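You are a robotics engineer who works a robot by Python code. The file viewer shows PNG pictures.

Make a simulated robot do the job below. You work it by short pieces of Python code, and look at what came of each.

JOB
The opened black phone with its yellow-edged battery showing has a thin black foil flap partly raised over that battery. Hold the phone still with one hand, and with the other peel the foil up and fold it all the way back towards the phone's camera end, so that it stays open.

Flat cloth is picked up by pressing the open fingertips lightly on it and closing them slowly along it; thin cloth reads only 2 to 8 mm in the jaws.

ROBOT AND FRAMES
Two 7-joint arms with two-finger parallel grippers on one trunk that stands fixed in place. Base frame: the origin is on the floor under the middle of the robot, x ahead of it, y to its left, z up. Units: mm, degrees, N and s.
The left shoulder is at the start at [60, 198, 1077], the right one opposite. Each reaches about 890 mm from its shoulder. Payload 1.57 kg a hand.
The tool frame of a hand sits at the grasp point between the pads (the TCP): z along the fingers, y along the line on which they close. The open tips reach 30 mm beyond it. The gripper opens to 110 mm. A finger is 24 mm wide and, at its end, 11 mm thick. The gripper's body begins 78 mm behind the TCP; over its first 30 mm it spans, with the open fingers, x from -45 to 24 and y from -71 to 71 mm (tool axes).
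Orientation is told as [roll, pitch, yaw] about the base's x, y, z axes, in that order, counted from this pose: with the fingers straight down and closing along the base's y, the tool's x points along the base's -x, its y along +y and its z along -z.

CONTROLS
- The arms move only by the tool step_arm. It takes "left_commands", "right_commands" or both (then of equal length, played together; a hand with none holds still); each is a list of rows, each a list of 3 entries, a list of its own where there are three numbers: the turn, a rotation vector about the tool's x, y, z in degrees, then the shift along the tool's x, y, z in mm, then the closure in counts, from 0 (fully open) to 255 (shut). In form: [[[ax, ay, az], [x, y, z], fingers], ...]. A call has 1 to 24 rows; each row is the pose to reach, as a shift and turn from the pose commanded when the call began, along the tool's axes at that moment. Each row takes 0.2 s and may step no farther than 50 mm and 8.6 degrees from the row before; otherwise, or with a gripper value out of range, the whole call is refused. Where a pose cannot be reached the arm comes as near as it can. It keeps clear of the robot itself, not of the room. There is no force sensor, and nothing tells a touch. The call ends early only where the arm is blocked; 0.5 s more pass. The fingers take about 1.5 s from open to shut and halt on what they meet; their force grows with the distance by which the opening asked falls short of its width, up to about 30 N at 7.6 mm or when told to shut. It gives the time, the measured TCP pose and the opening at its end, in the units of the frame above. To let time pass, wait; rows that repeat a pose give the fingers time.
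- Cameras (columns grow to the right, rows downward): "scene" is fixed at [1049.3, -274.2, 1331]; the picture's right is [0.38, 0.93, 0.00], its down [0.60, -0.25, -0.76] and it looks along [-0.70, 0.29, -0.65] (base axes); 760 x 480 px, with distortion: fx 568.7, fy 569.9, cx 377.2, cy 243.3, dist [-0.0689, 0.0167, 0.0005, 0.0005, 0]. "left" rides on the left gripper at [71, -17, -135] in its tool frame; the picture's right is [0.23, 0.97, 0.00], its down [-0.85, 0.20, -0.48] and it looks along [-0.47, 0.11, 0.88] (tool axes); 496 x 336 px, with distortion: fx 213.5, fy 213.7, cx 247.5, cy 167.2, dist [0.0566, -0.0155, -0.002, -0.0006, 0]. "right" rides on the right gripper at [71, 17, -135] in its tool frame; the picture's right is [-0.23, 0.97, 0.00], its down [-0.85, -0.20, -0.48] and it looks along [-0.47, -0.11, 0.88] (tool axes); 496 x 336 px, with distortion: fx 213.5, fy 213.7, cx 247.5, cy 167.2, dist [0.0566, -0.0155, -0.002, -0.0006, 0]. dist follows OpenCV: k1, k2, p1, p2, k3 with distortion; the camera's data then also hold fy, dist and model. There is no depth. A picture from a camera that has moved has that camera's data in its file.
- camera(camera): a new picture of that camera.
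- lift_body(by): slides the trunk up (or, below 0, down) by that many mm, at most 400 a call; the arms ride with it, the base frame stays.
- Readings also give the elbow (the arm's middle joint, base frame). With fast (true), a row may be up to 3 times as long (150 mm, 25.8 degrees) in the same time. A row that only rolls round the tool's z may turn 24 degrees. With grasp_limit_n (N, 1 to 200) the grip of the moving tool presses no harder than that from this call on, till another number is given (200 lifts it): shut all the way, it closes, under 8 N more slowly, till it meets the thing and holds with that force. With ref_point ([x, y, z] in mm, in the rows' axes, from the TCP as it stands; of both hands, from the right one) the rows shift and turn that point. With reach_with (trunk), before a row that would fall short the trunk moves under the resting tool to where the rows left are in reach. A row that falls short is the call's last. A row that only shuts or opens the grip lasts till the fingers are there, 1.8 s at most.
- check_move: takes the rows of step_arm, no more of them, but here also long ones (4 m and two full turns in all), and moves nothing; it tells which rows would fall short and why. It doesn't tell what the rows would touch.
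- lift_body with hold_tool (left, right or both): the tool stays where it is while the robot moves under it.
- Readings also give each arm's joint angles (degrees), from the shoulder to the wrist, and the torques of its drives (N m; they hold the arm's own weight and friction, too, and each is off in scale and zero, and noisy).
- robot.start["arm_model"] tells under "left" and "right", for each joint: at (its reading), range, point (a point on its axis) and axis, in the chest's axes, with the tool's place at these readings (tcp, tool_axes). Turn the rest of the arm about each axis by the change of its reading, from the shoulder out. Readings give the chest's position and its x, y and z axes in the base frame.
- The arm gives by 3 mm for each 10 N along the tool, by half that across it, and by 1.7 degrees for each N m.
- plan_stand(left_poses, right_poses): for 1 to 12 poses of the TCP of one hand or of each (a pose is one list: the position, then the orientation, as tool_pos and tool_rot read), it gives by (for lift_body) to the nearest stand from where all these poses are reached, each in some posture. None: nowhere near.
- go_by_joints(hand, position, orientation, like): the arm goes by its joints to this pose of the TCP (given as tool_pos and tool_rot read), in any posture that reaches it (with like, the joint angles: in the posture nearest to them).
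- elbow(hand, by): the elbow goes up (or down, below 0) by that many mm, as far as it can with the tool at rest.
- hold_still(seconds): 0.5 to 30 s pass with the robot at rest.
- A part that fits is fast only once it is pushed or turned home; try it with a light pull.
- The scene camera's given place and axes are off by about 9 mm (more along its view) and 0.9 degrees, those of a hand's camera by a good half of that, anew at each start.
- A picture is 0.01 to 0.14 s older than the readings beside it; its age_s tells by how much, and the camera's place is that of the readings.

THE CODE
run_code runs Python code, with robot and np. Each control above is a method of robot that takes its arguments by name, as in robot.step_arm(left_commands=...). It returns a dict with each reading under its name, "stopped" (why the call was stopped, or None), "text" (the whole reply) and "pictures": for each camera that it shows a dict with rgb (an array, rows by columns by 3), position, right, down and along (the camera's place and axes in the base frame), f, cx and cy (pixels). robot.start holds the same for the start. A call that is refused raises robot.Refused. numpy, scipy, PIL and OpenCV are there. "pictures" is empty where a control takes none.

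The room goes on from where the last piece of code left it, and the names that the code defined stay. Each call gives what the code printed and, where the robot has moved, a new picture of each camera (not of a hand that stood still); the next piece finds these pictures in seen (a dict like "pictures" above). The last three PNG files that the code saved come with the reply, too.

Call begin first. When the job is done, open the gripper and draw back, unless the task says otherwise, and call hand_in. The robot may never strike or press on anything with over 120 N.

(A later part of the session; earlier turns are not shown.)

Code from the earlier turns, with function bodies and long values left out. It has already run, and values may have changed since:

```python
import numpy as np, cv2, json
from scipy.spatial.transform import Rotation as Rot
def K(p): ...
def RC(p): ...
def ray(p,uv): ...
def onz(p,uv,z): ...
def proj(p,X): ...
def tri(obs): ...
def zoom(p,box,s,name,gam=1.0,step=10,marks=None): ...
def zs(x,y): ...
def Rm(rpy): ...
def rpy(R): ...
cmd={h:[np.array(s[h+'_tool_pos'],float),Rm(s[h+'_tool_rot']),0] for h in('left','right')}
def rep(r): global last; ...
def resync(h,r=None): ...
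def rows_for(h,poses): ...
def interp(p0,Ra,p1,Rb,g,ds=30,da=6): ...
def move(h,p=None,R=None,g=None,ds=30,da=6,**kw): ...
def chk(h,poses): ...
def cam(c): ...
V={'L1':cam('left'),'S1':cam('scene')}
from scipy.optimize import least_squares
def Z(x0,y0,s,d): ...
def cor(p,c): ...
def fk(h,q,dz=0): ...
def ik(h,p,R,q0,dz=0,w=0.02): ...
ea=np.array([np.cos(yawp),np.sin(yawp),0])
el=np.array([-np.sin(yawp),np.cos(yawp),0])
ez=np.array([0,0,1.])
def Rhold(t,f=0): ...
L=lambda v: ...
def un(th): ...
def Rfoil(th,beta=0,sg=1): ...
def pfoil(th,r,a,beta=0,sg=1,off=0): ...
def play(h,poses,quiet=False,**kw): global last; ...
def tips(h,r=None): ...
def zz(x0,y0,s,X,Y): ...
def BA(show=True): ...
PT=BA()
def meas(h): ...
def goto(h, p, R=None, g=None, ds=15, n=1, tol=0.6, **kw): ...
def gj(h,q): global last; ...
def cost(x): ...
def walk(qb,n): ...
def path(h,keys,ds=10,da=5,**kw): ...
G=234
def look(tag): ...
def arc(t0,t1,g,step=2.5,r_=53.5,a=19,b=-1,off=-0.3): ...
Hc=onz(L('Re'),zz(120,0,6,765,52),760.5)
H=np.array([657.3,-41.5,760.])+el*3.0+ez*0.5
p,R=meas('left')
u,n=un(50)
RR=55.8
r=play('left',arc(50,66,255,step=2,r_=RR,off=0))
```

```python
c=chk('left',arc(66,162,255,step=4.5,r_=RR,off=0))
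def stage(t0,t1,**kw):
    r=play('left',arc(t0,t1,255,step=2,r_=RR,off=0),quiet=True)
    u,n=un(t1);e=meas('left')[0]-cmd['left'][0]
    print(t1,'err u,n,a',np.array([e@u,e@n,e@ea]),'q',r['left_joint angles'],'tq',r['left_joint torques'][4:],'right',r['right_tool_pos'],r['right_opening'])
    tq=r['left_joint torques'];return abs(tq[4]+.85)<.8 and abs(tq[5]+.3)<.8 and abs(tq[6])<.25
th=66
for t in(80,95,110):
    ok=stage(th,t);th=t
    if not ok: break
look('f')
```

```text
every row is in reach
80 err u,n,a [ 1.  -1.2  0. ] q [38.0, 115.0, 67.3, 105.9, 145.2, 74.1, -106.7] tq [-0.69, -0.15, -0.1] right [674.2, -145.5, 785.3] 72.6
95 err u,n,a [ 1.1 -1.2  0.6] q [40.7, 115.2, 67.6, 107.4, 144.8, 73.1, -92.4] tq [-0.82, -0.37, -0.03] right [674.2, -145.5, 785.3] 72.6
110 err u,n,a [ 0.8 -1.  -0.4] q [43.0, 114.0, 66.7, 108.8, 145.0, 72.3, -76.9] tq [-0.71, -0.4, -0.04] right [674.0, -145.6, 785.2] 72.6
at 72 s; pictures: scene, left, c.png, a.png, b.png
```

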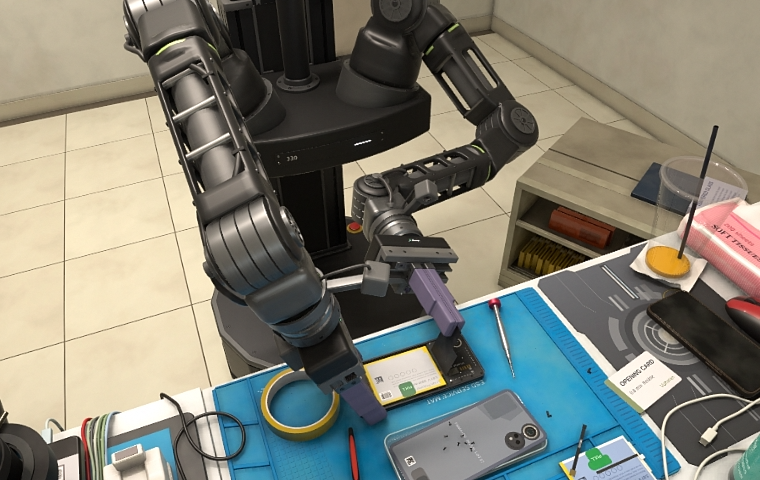

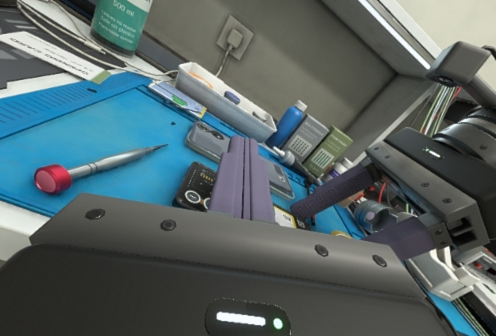

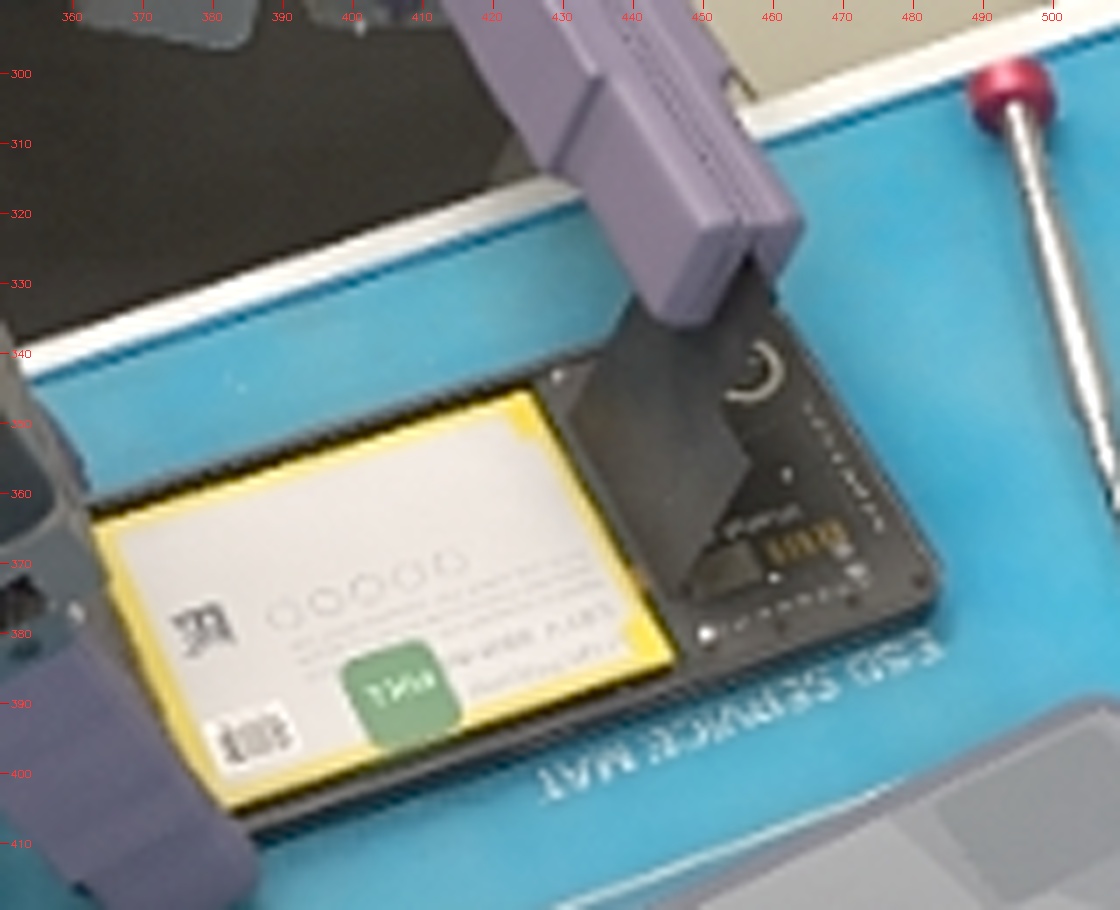

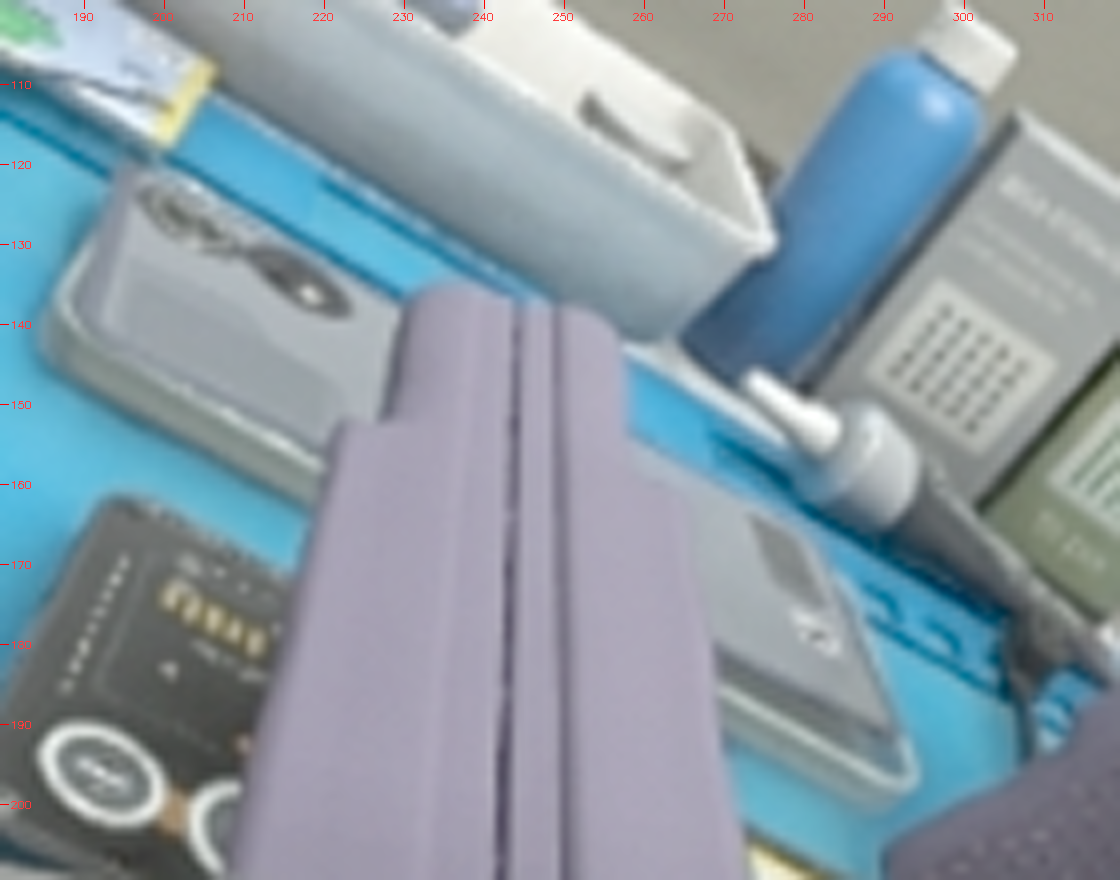

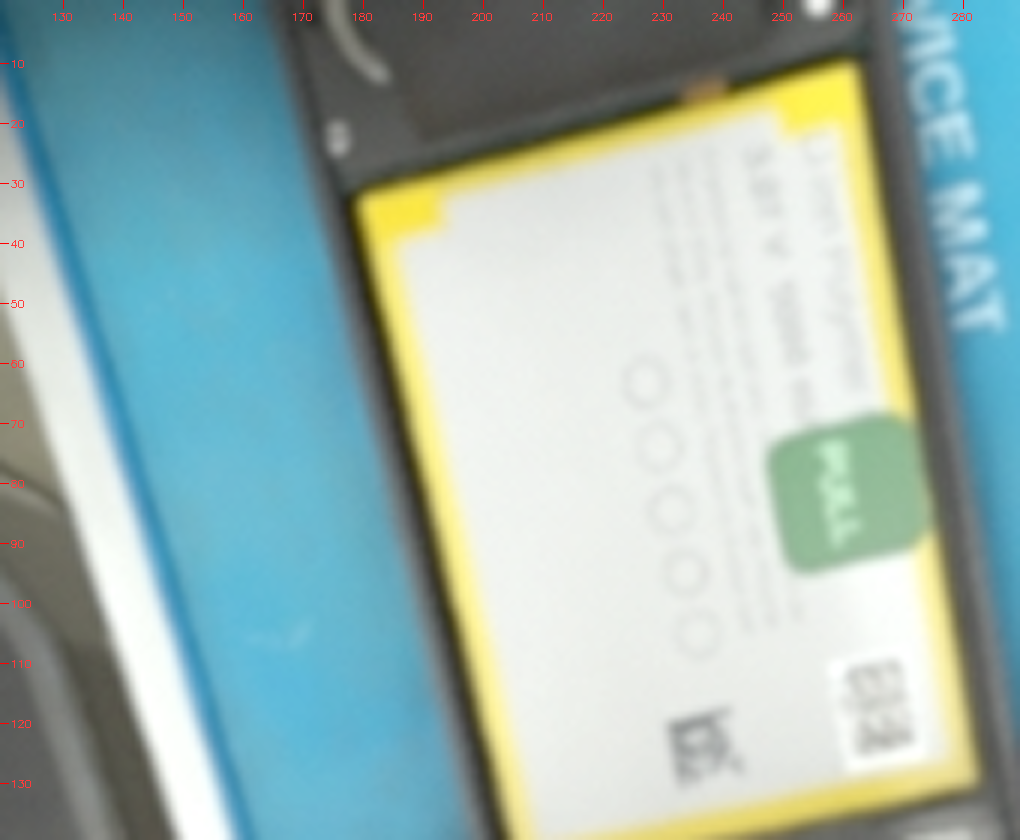

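```python
for t in(124,138,150,158):
    ok=stage(th,t);th=t
    if not ok: break
look('g')
```

```text
124 err u,n,a [ 0.7 -1.1 -1.3] q [45.2, 114.0, 66.0, 109.3, 144.1, 71.2, -62.6] tq [-0.82, -0.57, 0.0] right [674.1, -145.7, 785.3] 72.6
138 err u,n,a [-0.9 -2.1  0. ] q [45.9, 111.5, 63.8, 109.4, 144.3, 71.7, -45.4] tq [-0.7, -0.75, -0.02] right [674.2, -145.5, 785.3] 72.6
150 err u,n,a [ 0.  -1.1  0.6] q [47.4, 111.6, 63.0, 109.3, 143.8, 70.6, -32.6] tq [-0.99, -0.24, -0.07] right [674.2, -145.6, 785.3] 72.6
158 err u,n,a [ 1.1 -1.3 -0.6] q [47.3, 110.6, 61.6, 108.7, 143.4, 70.9, -22.8] tq [-0.72, -0.41, -0.11] right [674.3, -145.6, 785.3] 72.6
at 78 s; pictures: scene, left, c.png, a.png, b.png
```

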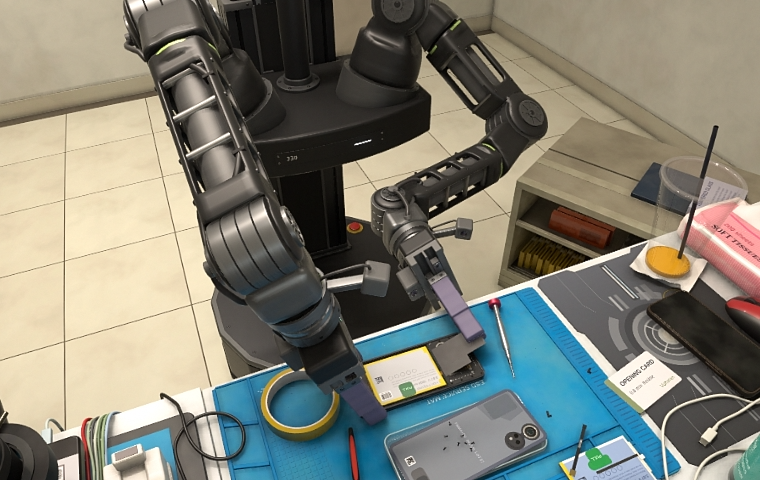

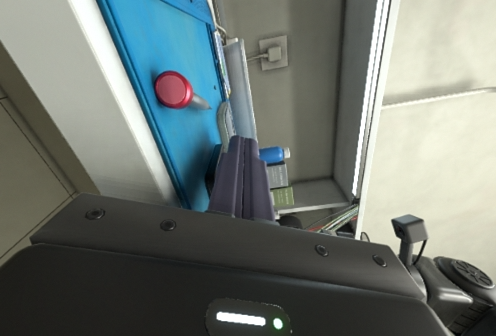

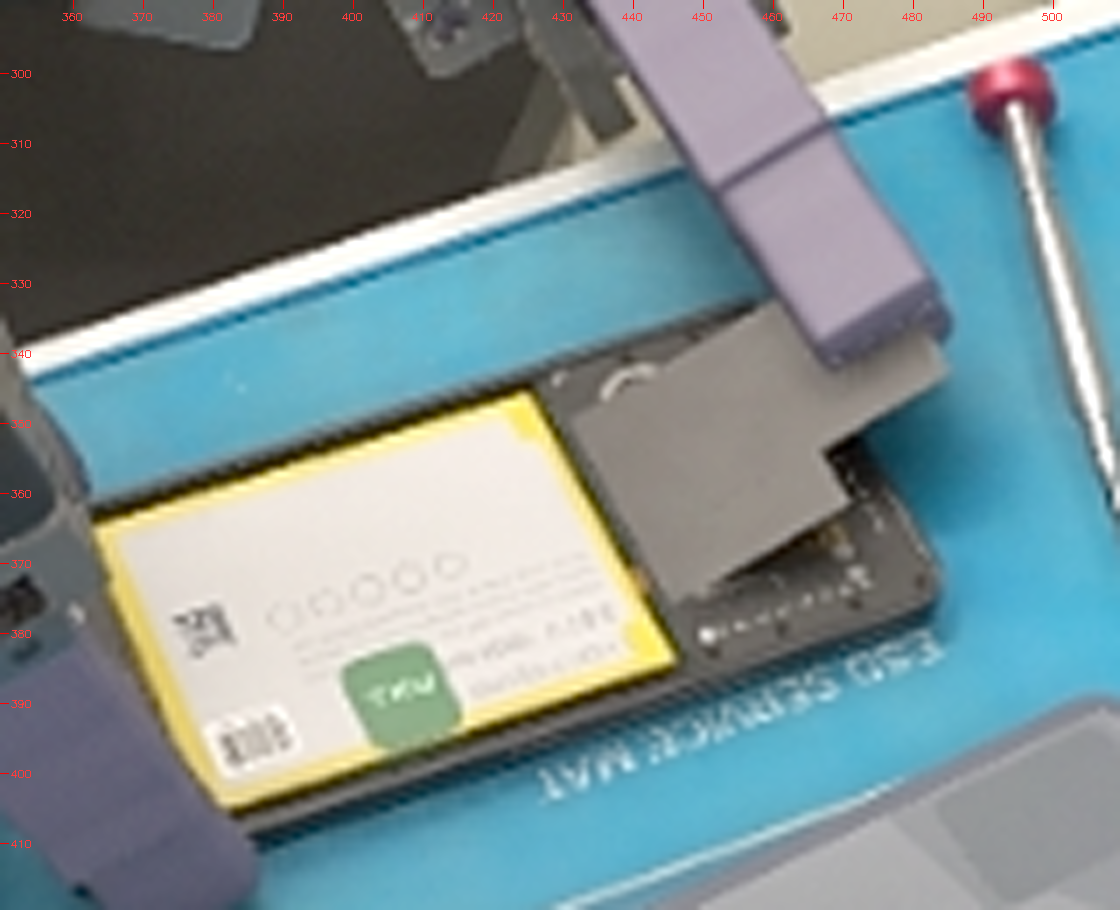

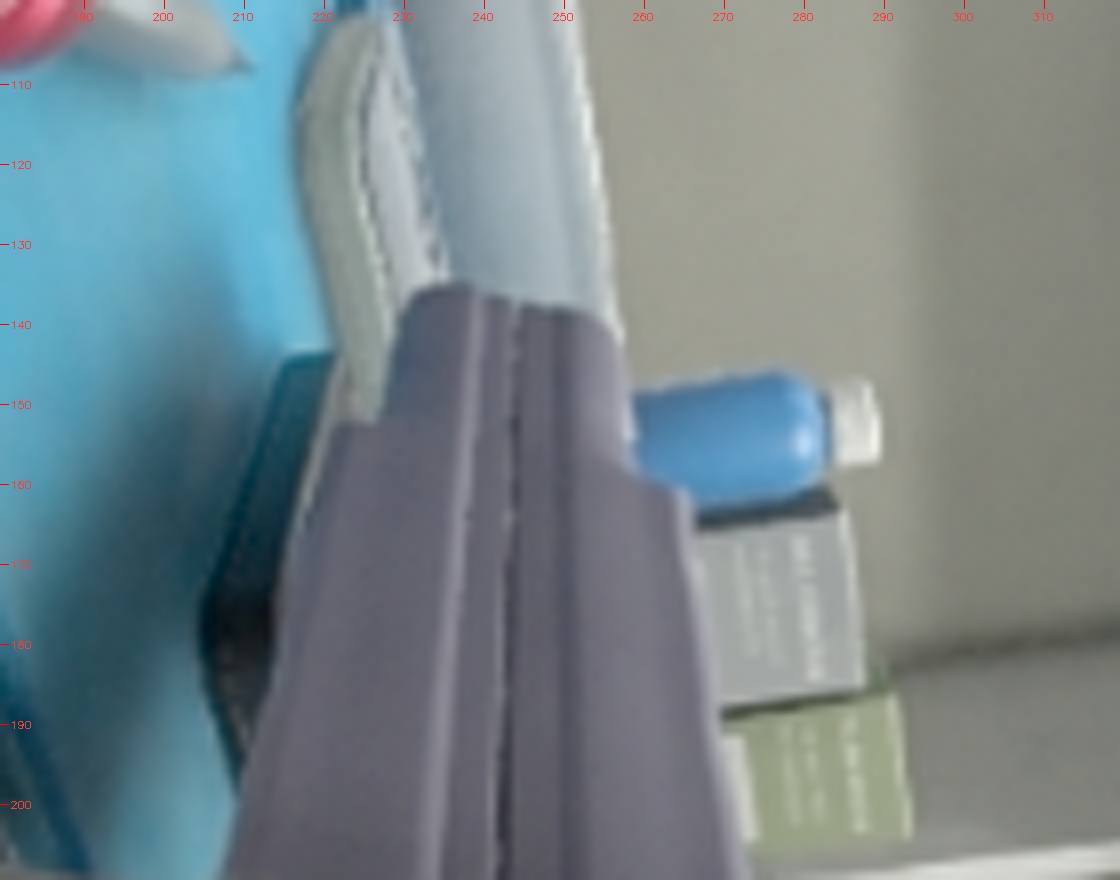

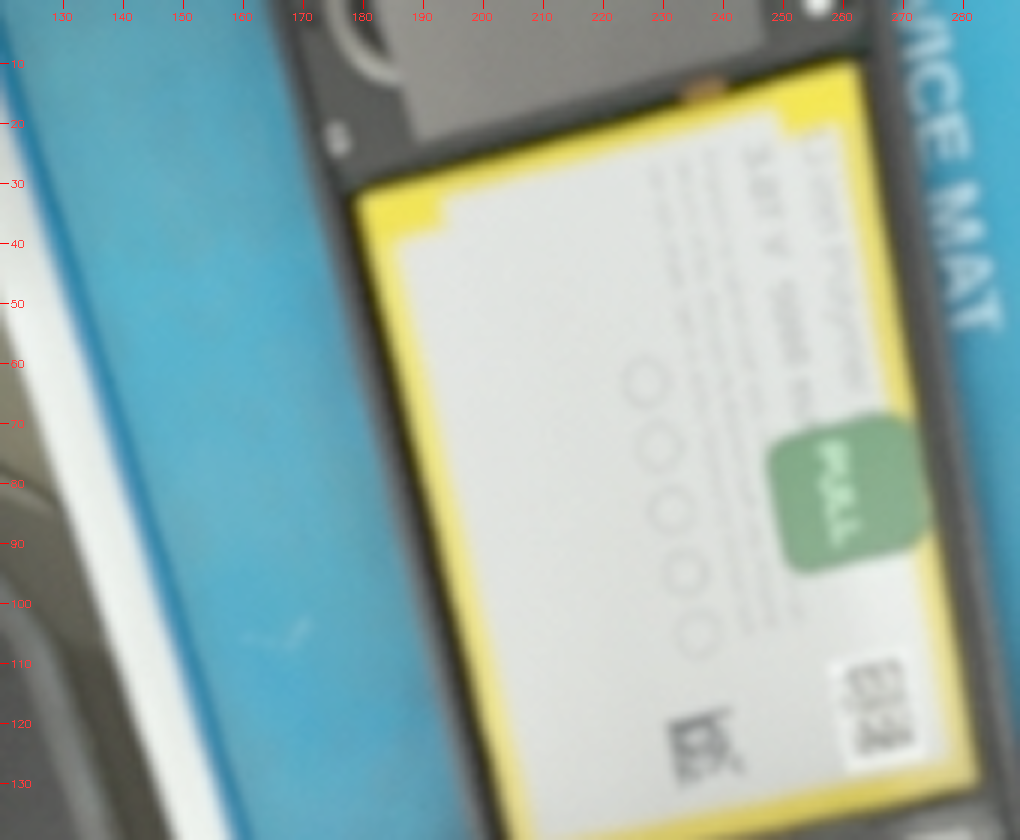

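```python
r=move('left',g=240)
r=path('left',[pfoil(158,RR,-12,-1)+(240,)],ds=4)
r=robot.hold_still(seconds=1.5);rep(r)
look('h')
```

```text
left [647.6, 13.6, 783.1] [90.2, 21.5, -91.5] open 6.0 q [47.4, 110.7, 61.8, 108.9, 143.8, 70.9, -22.9] tq [-6.76, -6.11, 11.62, 3.81, -0.87, -0.19, -0.06]
right [674.1, -145.4, 785.2] [0.0, 19.7, -92.3] open 72.6 q [-2.7, 59.1, -8.8, 51.3, 7.8, 69.3, 87.7] tq [-8.67, -17.87, 1.68, -5.76, 0.47, -0.07, 0.15]
t 79.3 stopped None
left [616.1, 13.6, 780.5] [90.2, 21.5, -91.5] open 6.0 q [50.0, 110.7, 58.7, 114.5, 142.1, 74.7, -23.8] tq [-7.13, -5.29, 11.19, 3.79, -0.95, -0.12, -0.04]
right [674.2, -145.3, 785.2] [0.0, 19.7, -92.3] open 72.6 q [-2.7, 59.1, -8.8, 51.2, 7.8, 69.3, 87.6] tq [-8.54, -18.54, 1.67, -5.43, 0.43, -0.17, 0.11]
t 81.3 stopped None
left [616.3, 13.6, 780.5] [90.2, 21.5, -91.5] open 6.0 q [50.0, 110.7, 58.7, 114.5, 142.1, 74.6, -23.8] tq [-6.58, -5.62, 11.16, 4.06, -0.89, -0.16, -0.06]
right [674.2, -145.3, 785.2] [0.0, 19.7, -92.3] open 72.6 q [-2.7, 59.1, -8.8, 51.2, 7.8, 69.3, 87.6] tq [-8.34, -17.97, 1.75, -5.61, 0.43, -0.18, 0.07]
t 82.8 stopped None
at 83 s; pictures: scene, left, c.png, a.png, b.png
```

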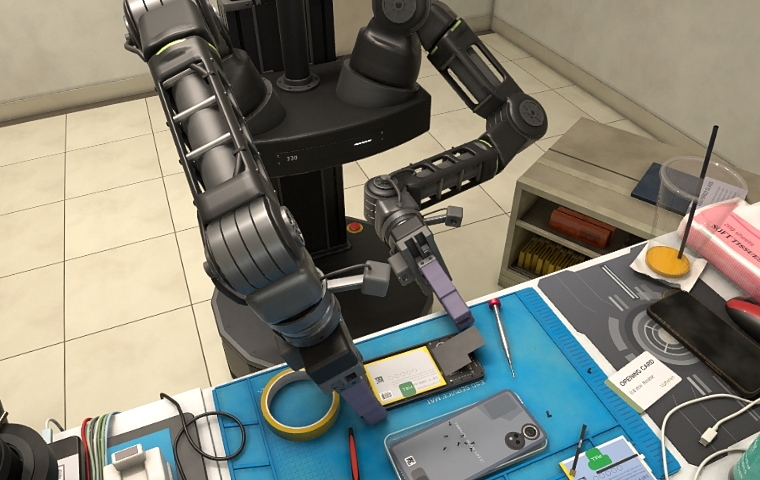

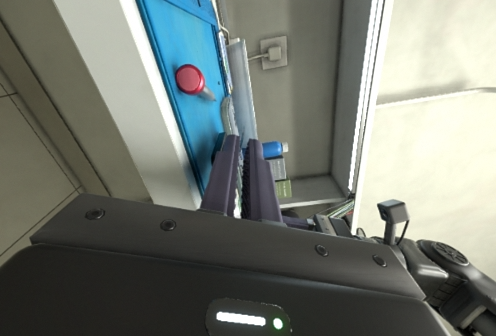

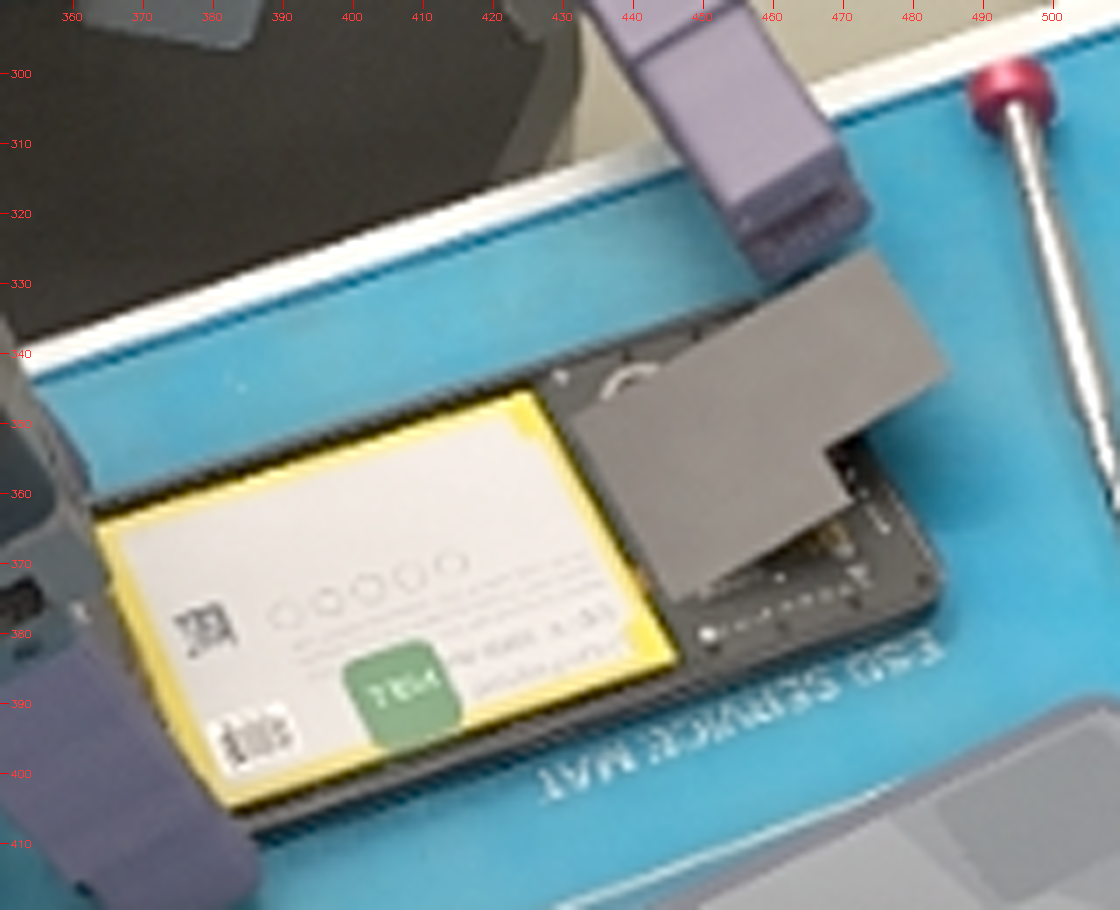

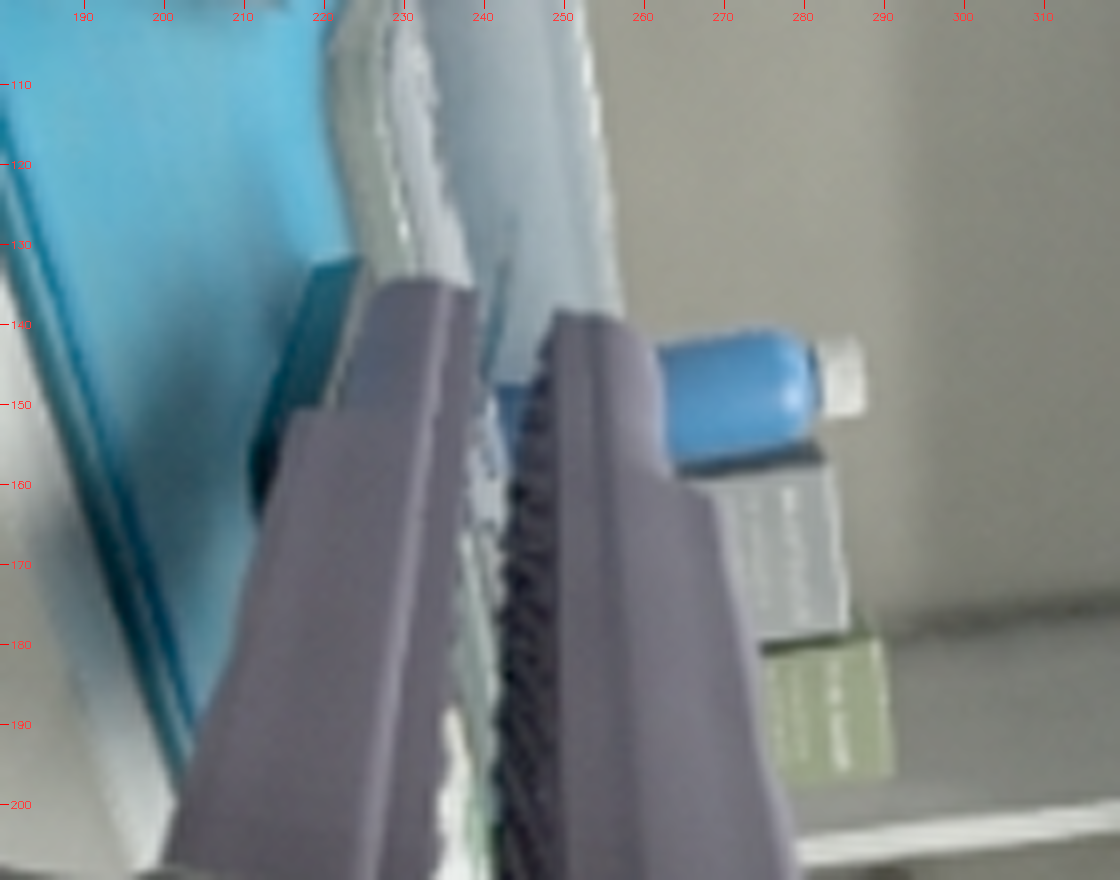

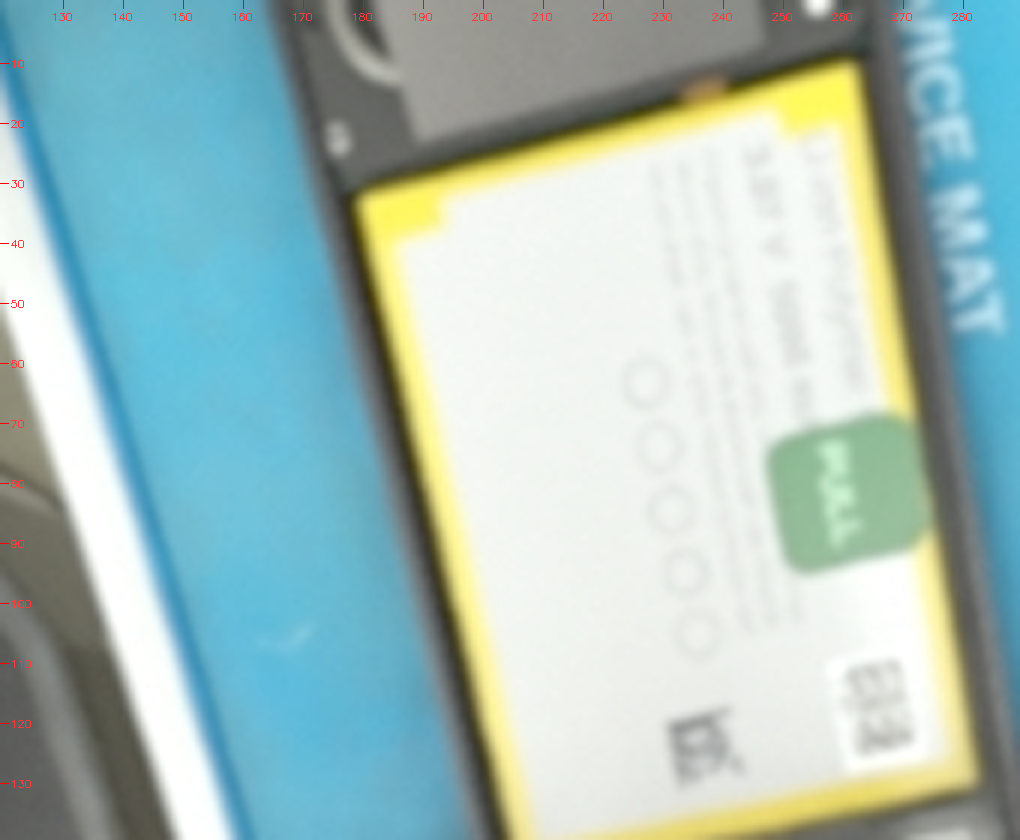

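```python
def fang(p,uva,uvb):
    def f(x):
        u,n=un(x[0]);return (proj(p,[H+u*62.4+ea*x[1],H+u*62.4+ea*(x[1]+30.2)])-np.array([uva,uvb])).ravel()
    so=least_squares(f,[160,0]);return so.x,so.fun
print(fang(L('Sh'),zz(350,290,7,868,249),zz(350,290,7,950,370)))
for t in(157,165,170,175,180):
    u,n=un(t);print(t,(proj(L('Sh'),[H+u*62.4,H+u*62.4+ea*30.2])-[350,290]+.5).ravel()*7)
def ppress(z,r_=47,a=17,tho=170,pit=10):
    R=Rot.from_rotvec(el*np.radians(pit)).as_matrix()@Rfoil(tho)
    E=H+ea*a+el*r_;E[2]=z
    return E-R@np.array([0,-11,29]),R
print(ppress(790))
keys=[pfoil(158,RR,-12,-1)[0]+[0,0,30],ppress(795,a=-10),ppress(795),ppress(785)]
keys[0]=(keys[0],cmd['left'][1])
c=chk('left',[k+(255,) for k in keys]+[ppress(761)+(255,)])
r=path('left',[k+(255,) for k in keys],ds=8,da=4)
look('i')
```

```text
(array([156.8,   0.4]), array([-0. , -0.1, -0.1,  0.2]))
157 [867.2 247.  948.8 370.2]
165 [876.6 272.7 957.7 395.6]
170 [879.4 290.1 960.1 412.8]
175 [879.8 308.3 960.1 430.8]
180 [877.9 327.2 957.7 449.6]
(array([649.6,   6.9, 805.7]), array([[ 0.1,  0.2,  1. ],
       [ 1. , -0.2, -0. ],
       [ 0.2,  1. , -0.2]]))
every row is in reach
left [649.0, 7.4, 802.5] [80.0, 9.7, -94.3] open 0.0 q [46.7, 113.2, 71.6, 113.3, 159.8, 72.3, -26.7] tq [-6.71, -6.06, 11.17, 4.05, -0.86, -0.47, -0.06]
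right [674.2, -145.3, 785.2] [0.0, 19.7, -92.3] open 72.6 q [-2.7, 59.1, -8.8, 51.3, 7.8, 69.2, 87.6] tq [-8.45, -18.61, 1.35, -5.39, 0.35, -0.24, 0.13]
t 85.9 stopped None
at 86 s; pictures: scene, left, c.png, a.png, b.png
```

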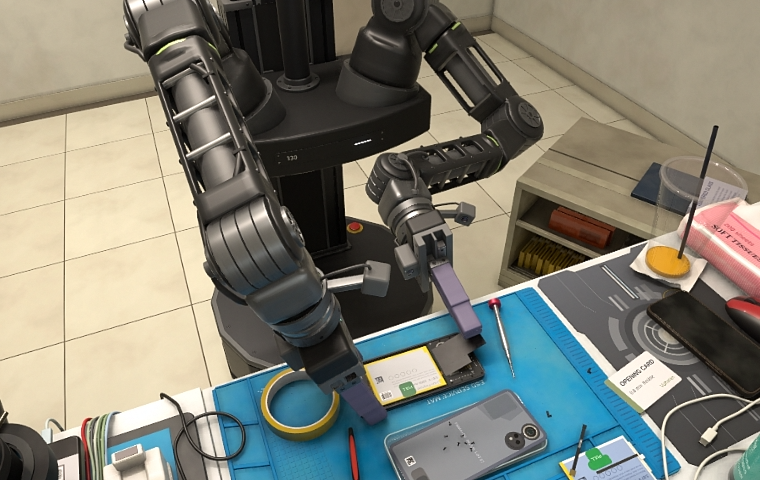

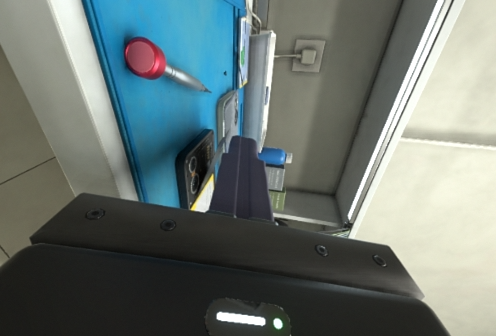

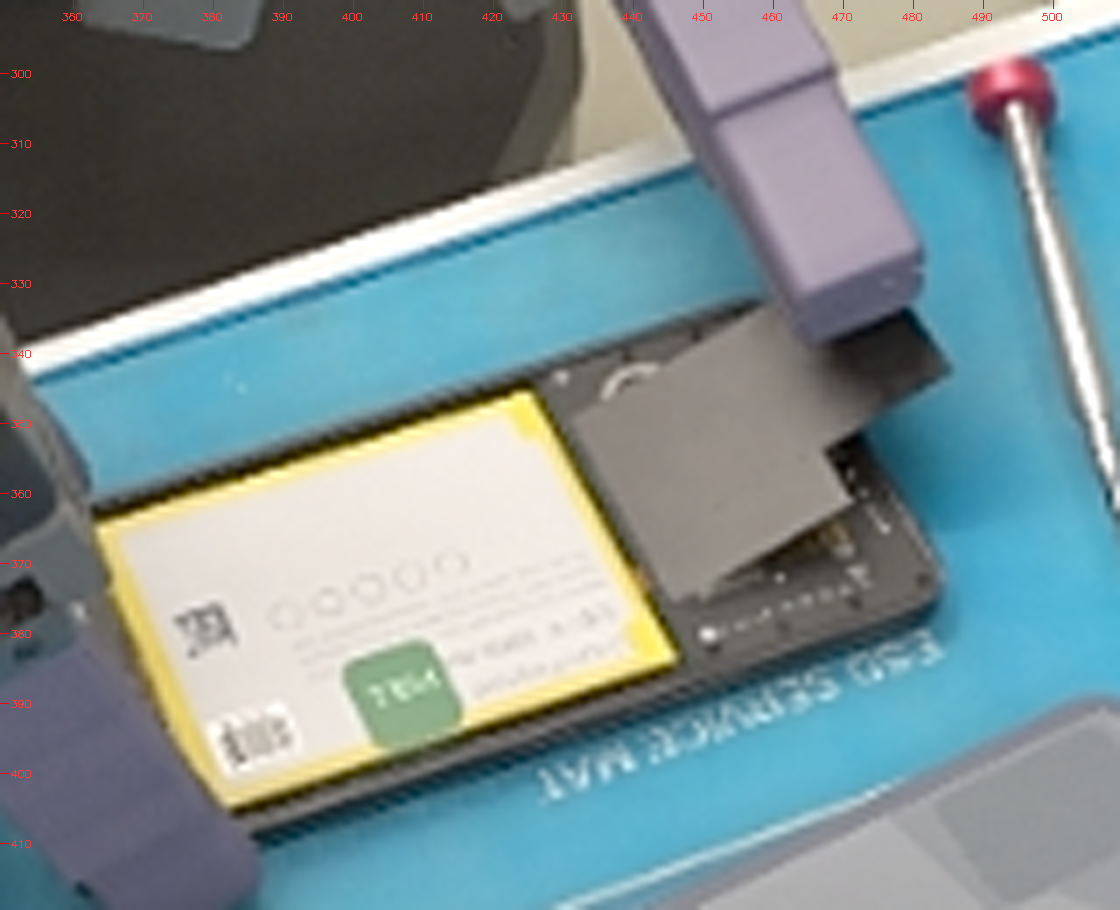

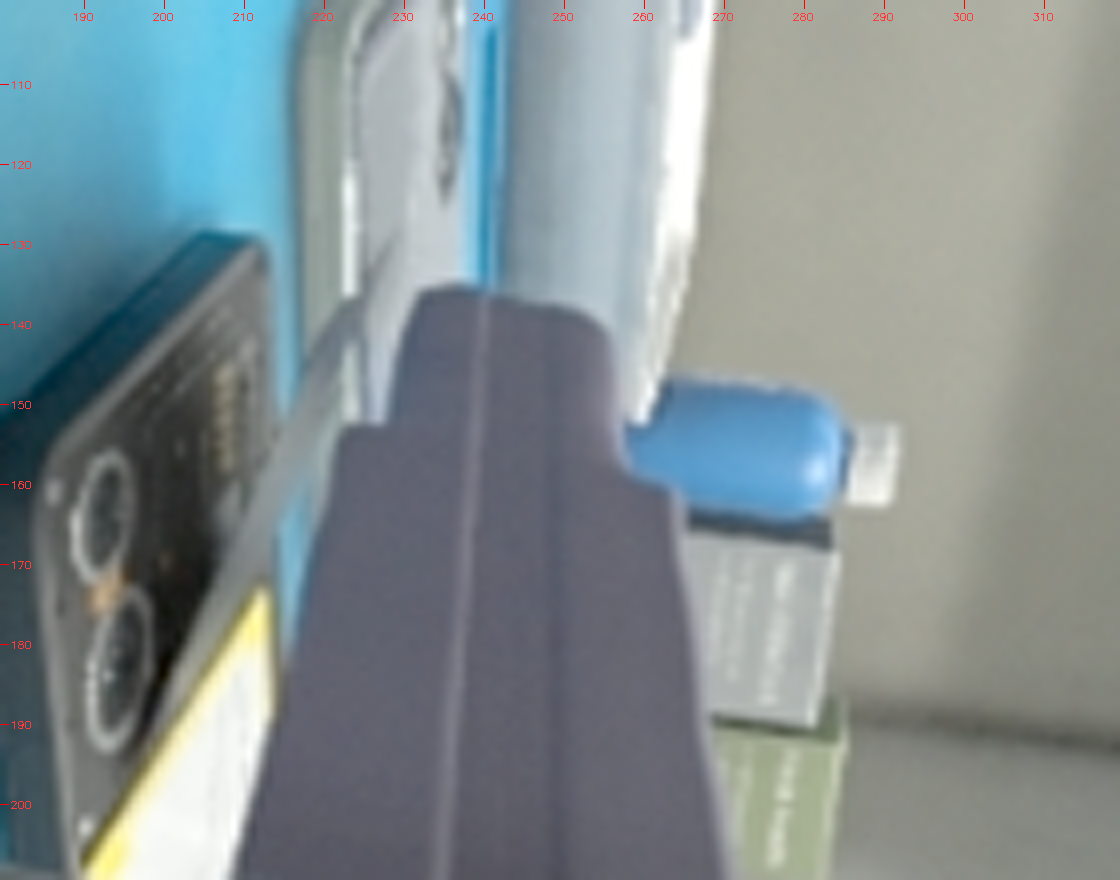

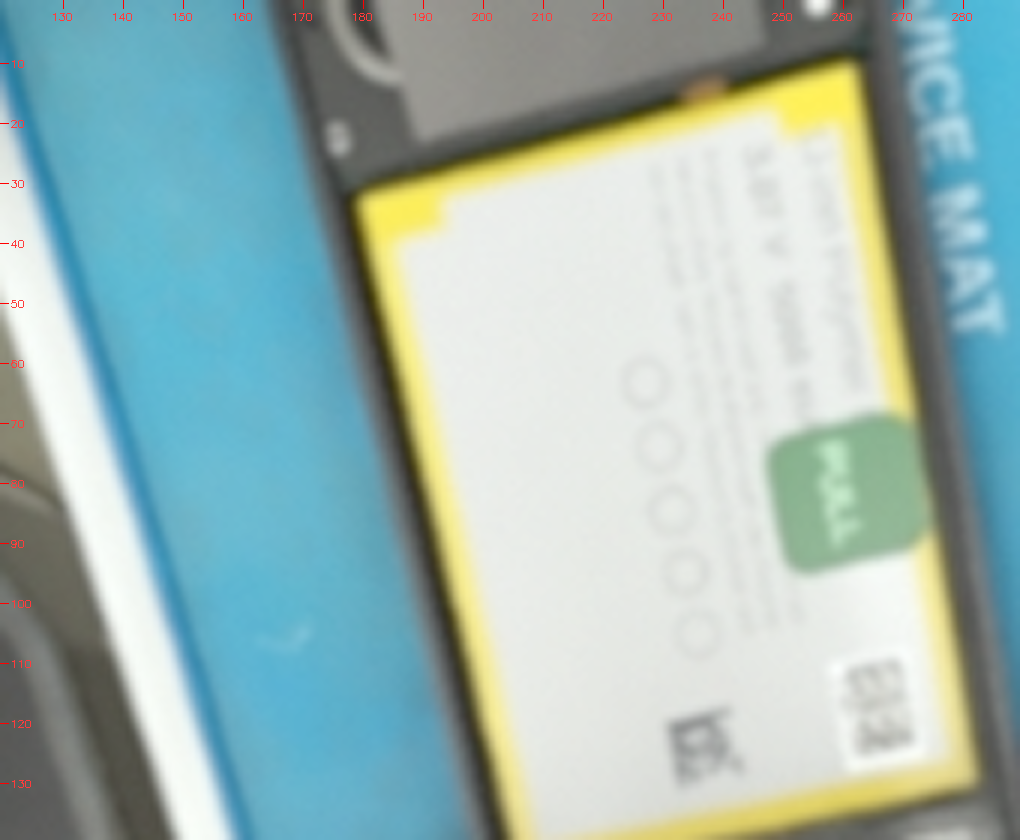

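```python
def press(zs,tho=lambda z:170):
    for z in zs:
        p,R=ppress(z,tho=tho(z))
        r=play('left',[(p,R,255)],quiet=True)
        tq=r['left_joint torques']
        print(z,'dz',round(meas('left')[0][2]-p[2],1),'tq',tq[2],tq[4:],'right',r['right_tool_pos'])
        if tq[4]>-0.35: print('resistance');break
    return z
zl=press([783,781,779,777,775,773,771,769.5,768])
look('j')
```

```text
783 dz 0.4 tq 11.18 [-0.79, -0.35, -0.05] right [674.2, -145.3, 785.2]
781 dz 1.8 tq 11.27 [-0.86, -0.45, -0.06] right [674.2, -145.3, 785.2]
779 dz 1.0 tq 11.28 [-0.88, -0.45, -0.06] right [674.2, -145.3, 785.2]
777 dz 0.4 tq 11.17 [-0.92, -0.46, -0.04] right [674.2, -145.3, 785.2]
775 dz 1.0 tq 11.31 [-0.87, -0.33, -0.05] right [674.2, -145.3, 785.2]
773 dz 0.6 tq 11.26 [-0.9, -0.45, -0.03] right [674.2, -145.3, 785.2]
771 dz 2.7 tq 9.48 [-0.32, -0.32, 0.0] right [674.1, -145.3, 785.2]
resistance
at 90 s; pictures: scene, left, c.png, a.png, b.png
```

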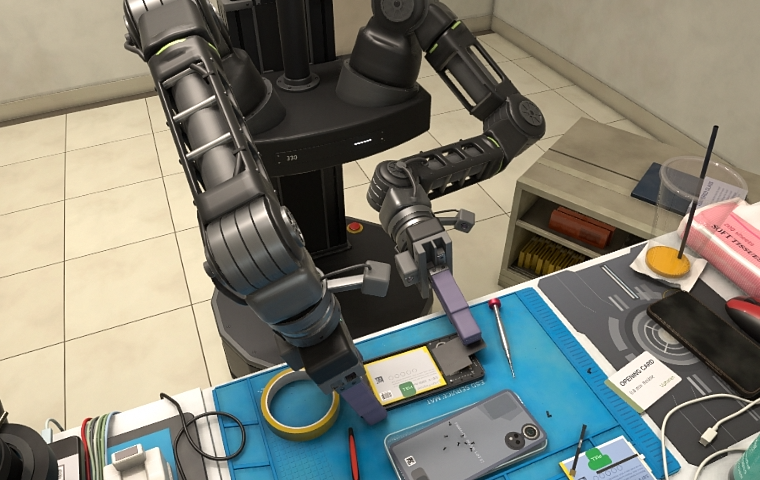

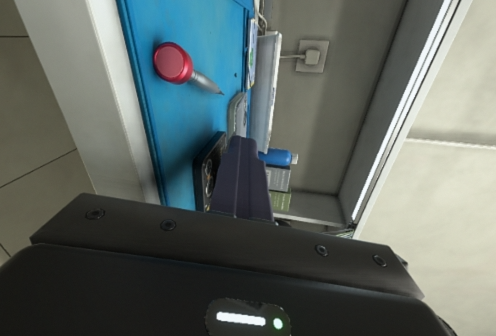

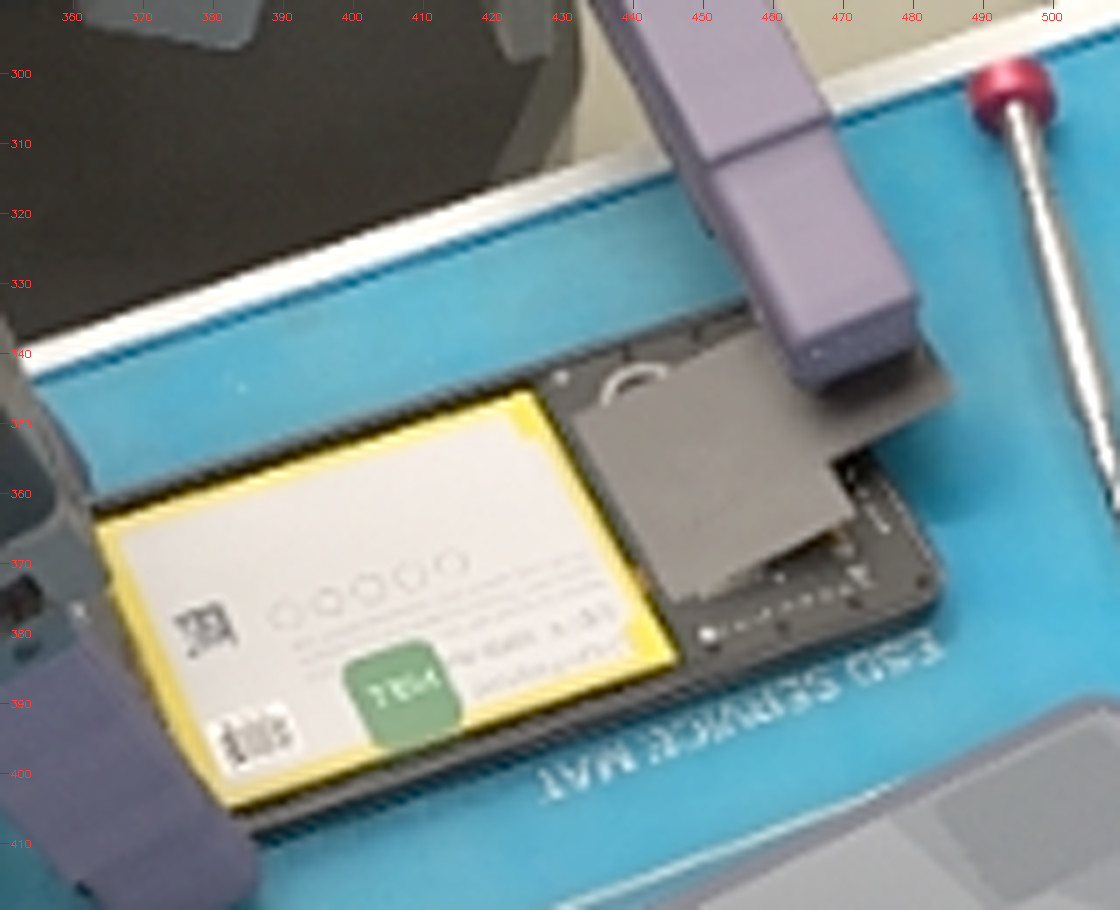

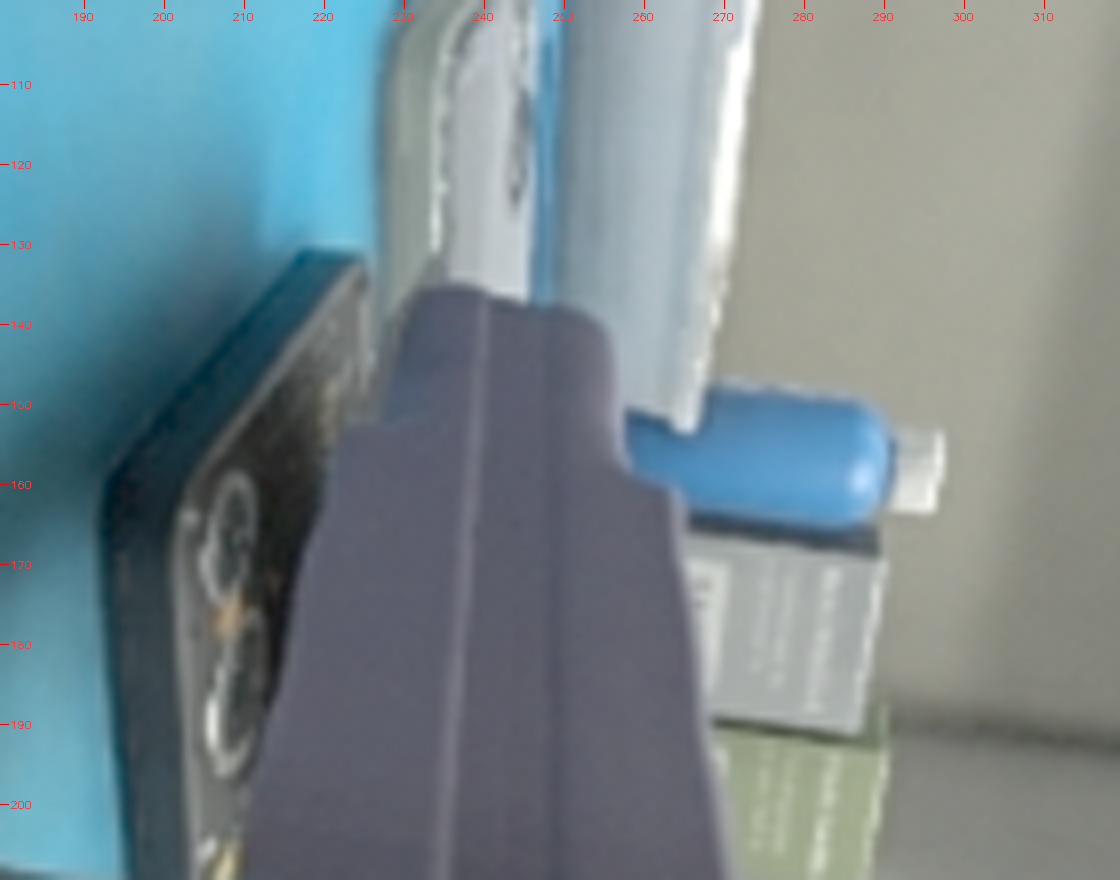

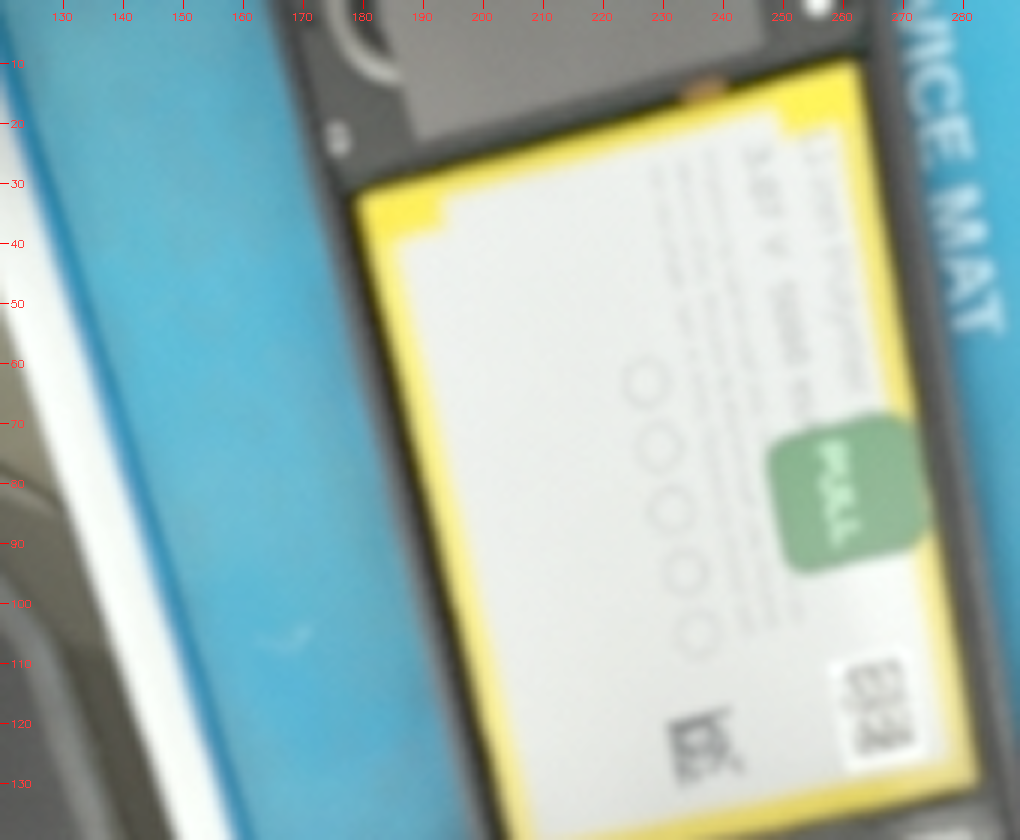

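```python
r=path('left',[ppress(780)+(255,)],ds=3,quiet=True)
r=path('left',[ppress(805,a=10)+(255,),ppress(815,a=-25,pit=5)+(255,)],ds=10)
r=robot.hold_still(seconds=3);rep(r)
look('k')
```

```text
left [604.6, 8.5, 829.8] [85.1, 9.5, -93.0] open 0.0 q [49.3, 110.6, 66.8, 122.7, 154.0, 78.5, -23.7] tq [-7.14, -5.67, 11.34, 3.56, -0.86, -0.37, -0.09]
right [674.2, -145.3, 785.2] [0.0, 19.7, -92.3] open 72.6 q [-2.7, 59.2, -8.8, 51.2, 7.8, 69.2, 87.6] tq [-8.55, -18.32, 1.29, -5.6, 0.29, -0.08, 0.16]
t 92.4 stopped None
left [604.8, 8.4, 829.8] [85.1, 9.5, -93.0] open 0.0 q [49.3, 110.6, 66.9, 122.7, 154.0, 78.5, -23.7] tq [-6.5, -5.55, 11.04, 3.78, -0.88, -0.41, -0.05]
right [674.2, -145.3, 785.2] [0.0, 19.7, -92.3] open 72.6 q [-2.7, 59.2, -8.8, 51.3, 7.8, 69.2, 87.6] tq [-8.44, -18.35, 1.52, -5.53, 0.43, -0.15, 0.14]
t 95.4 stopped None
at 95 s; pictures: scene, left, c.png, a.png, b.png
```

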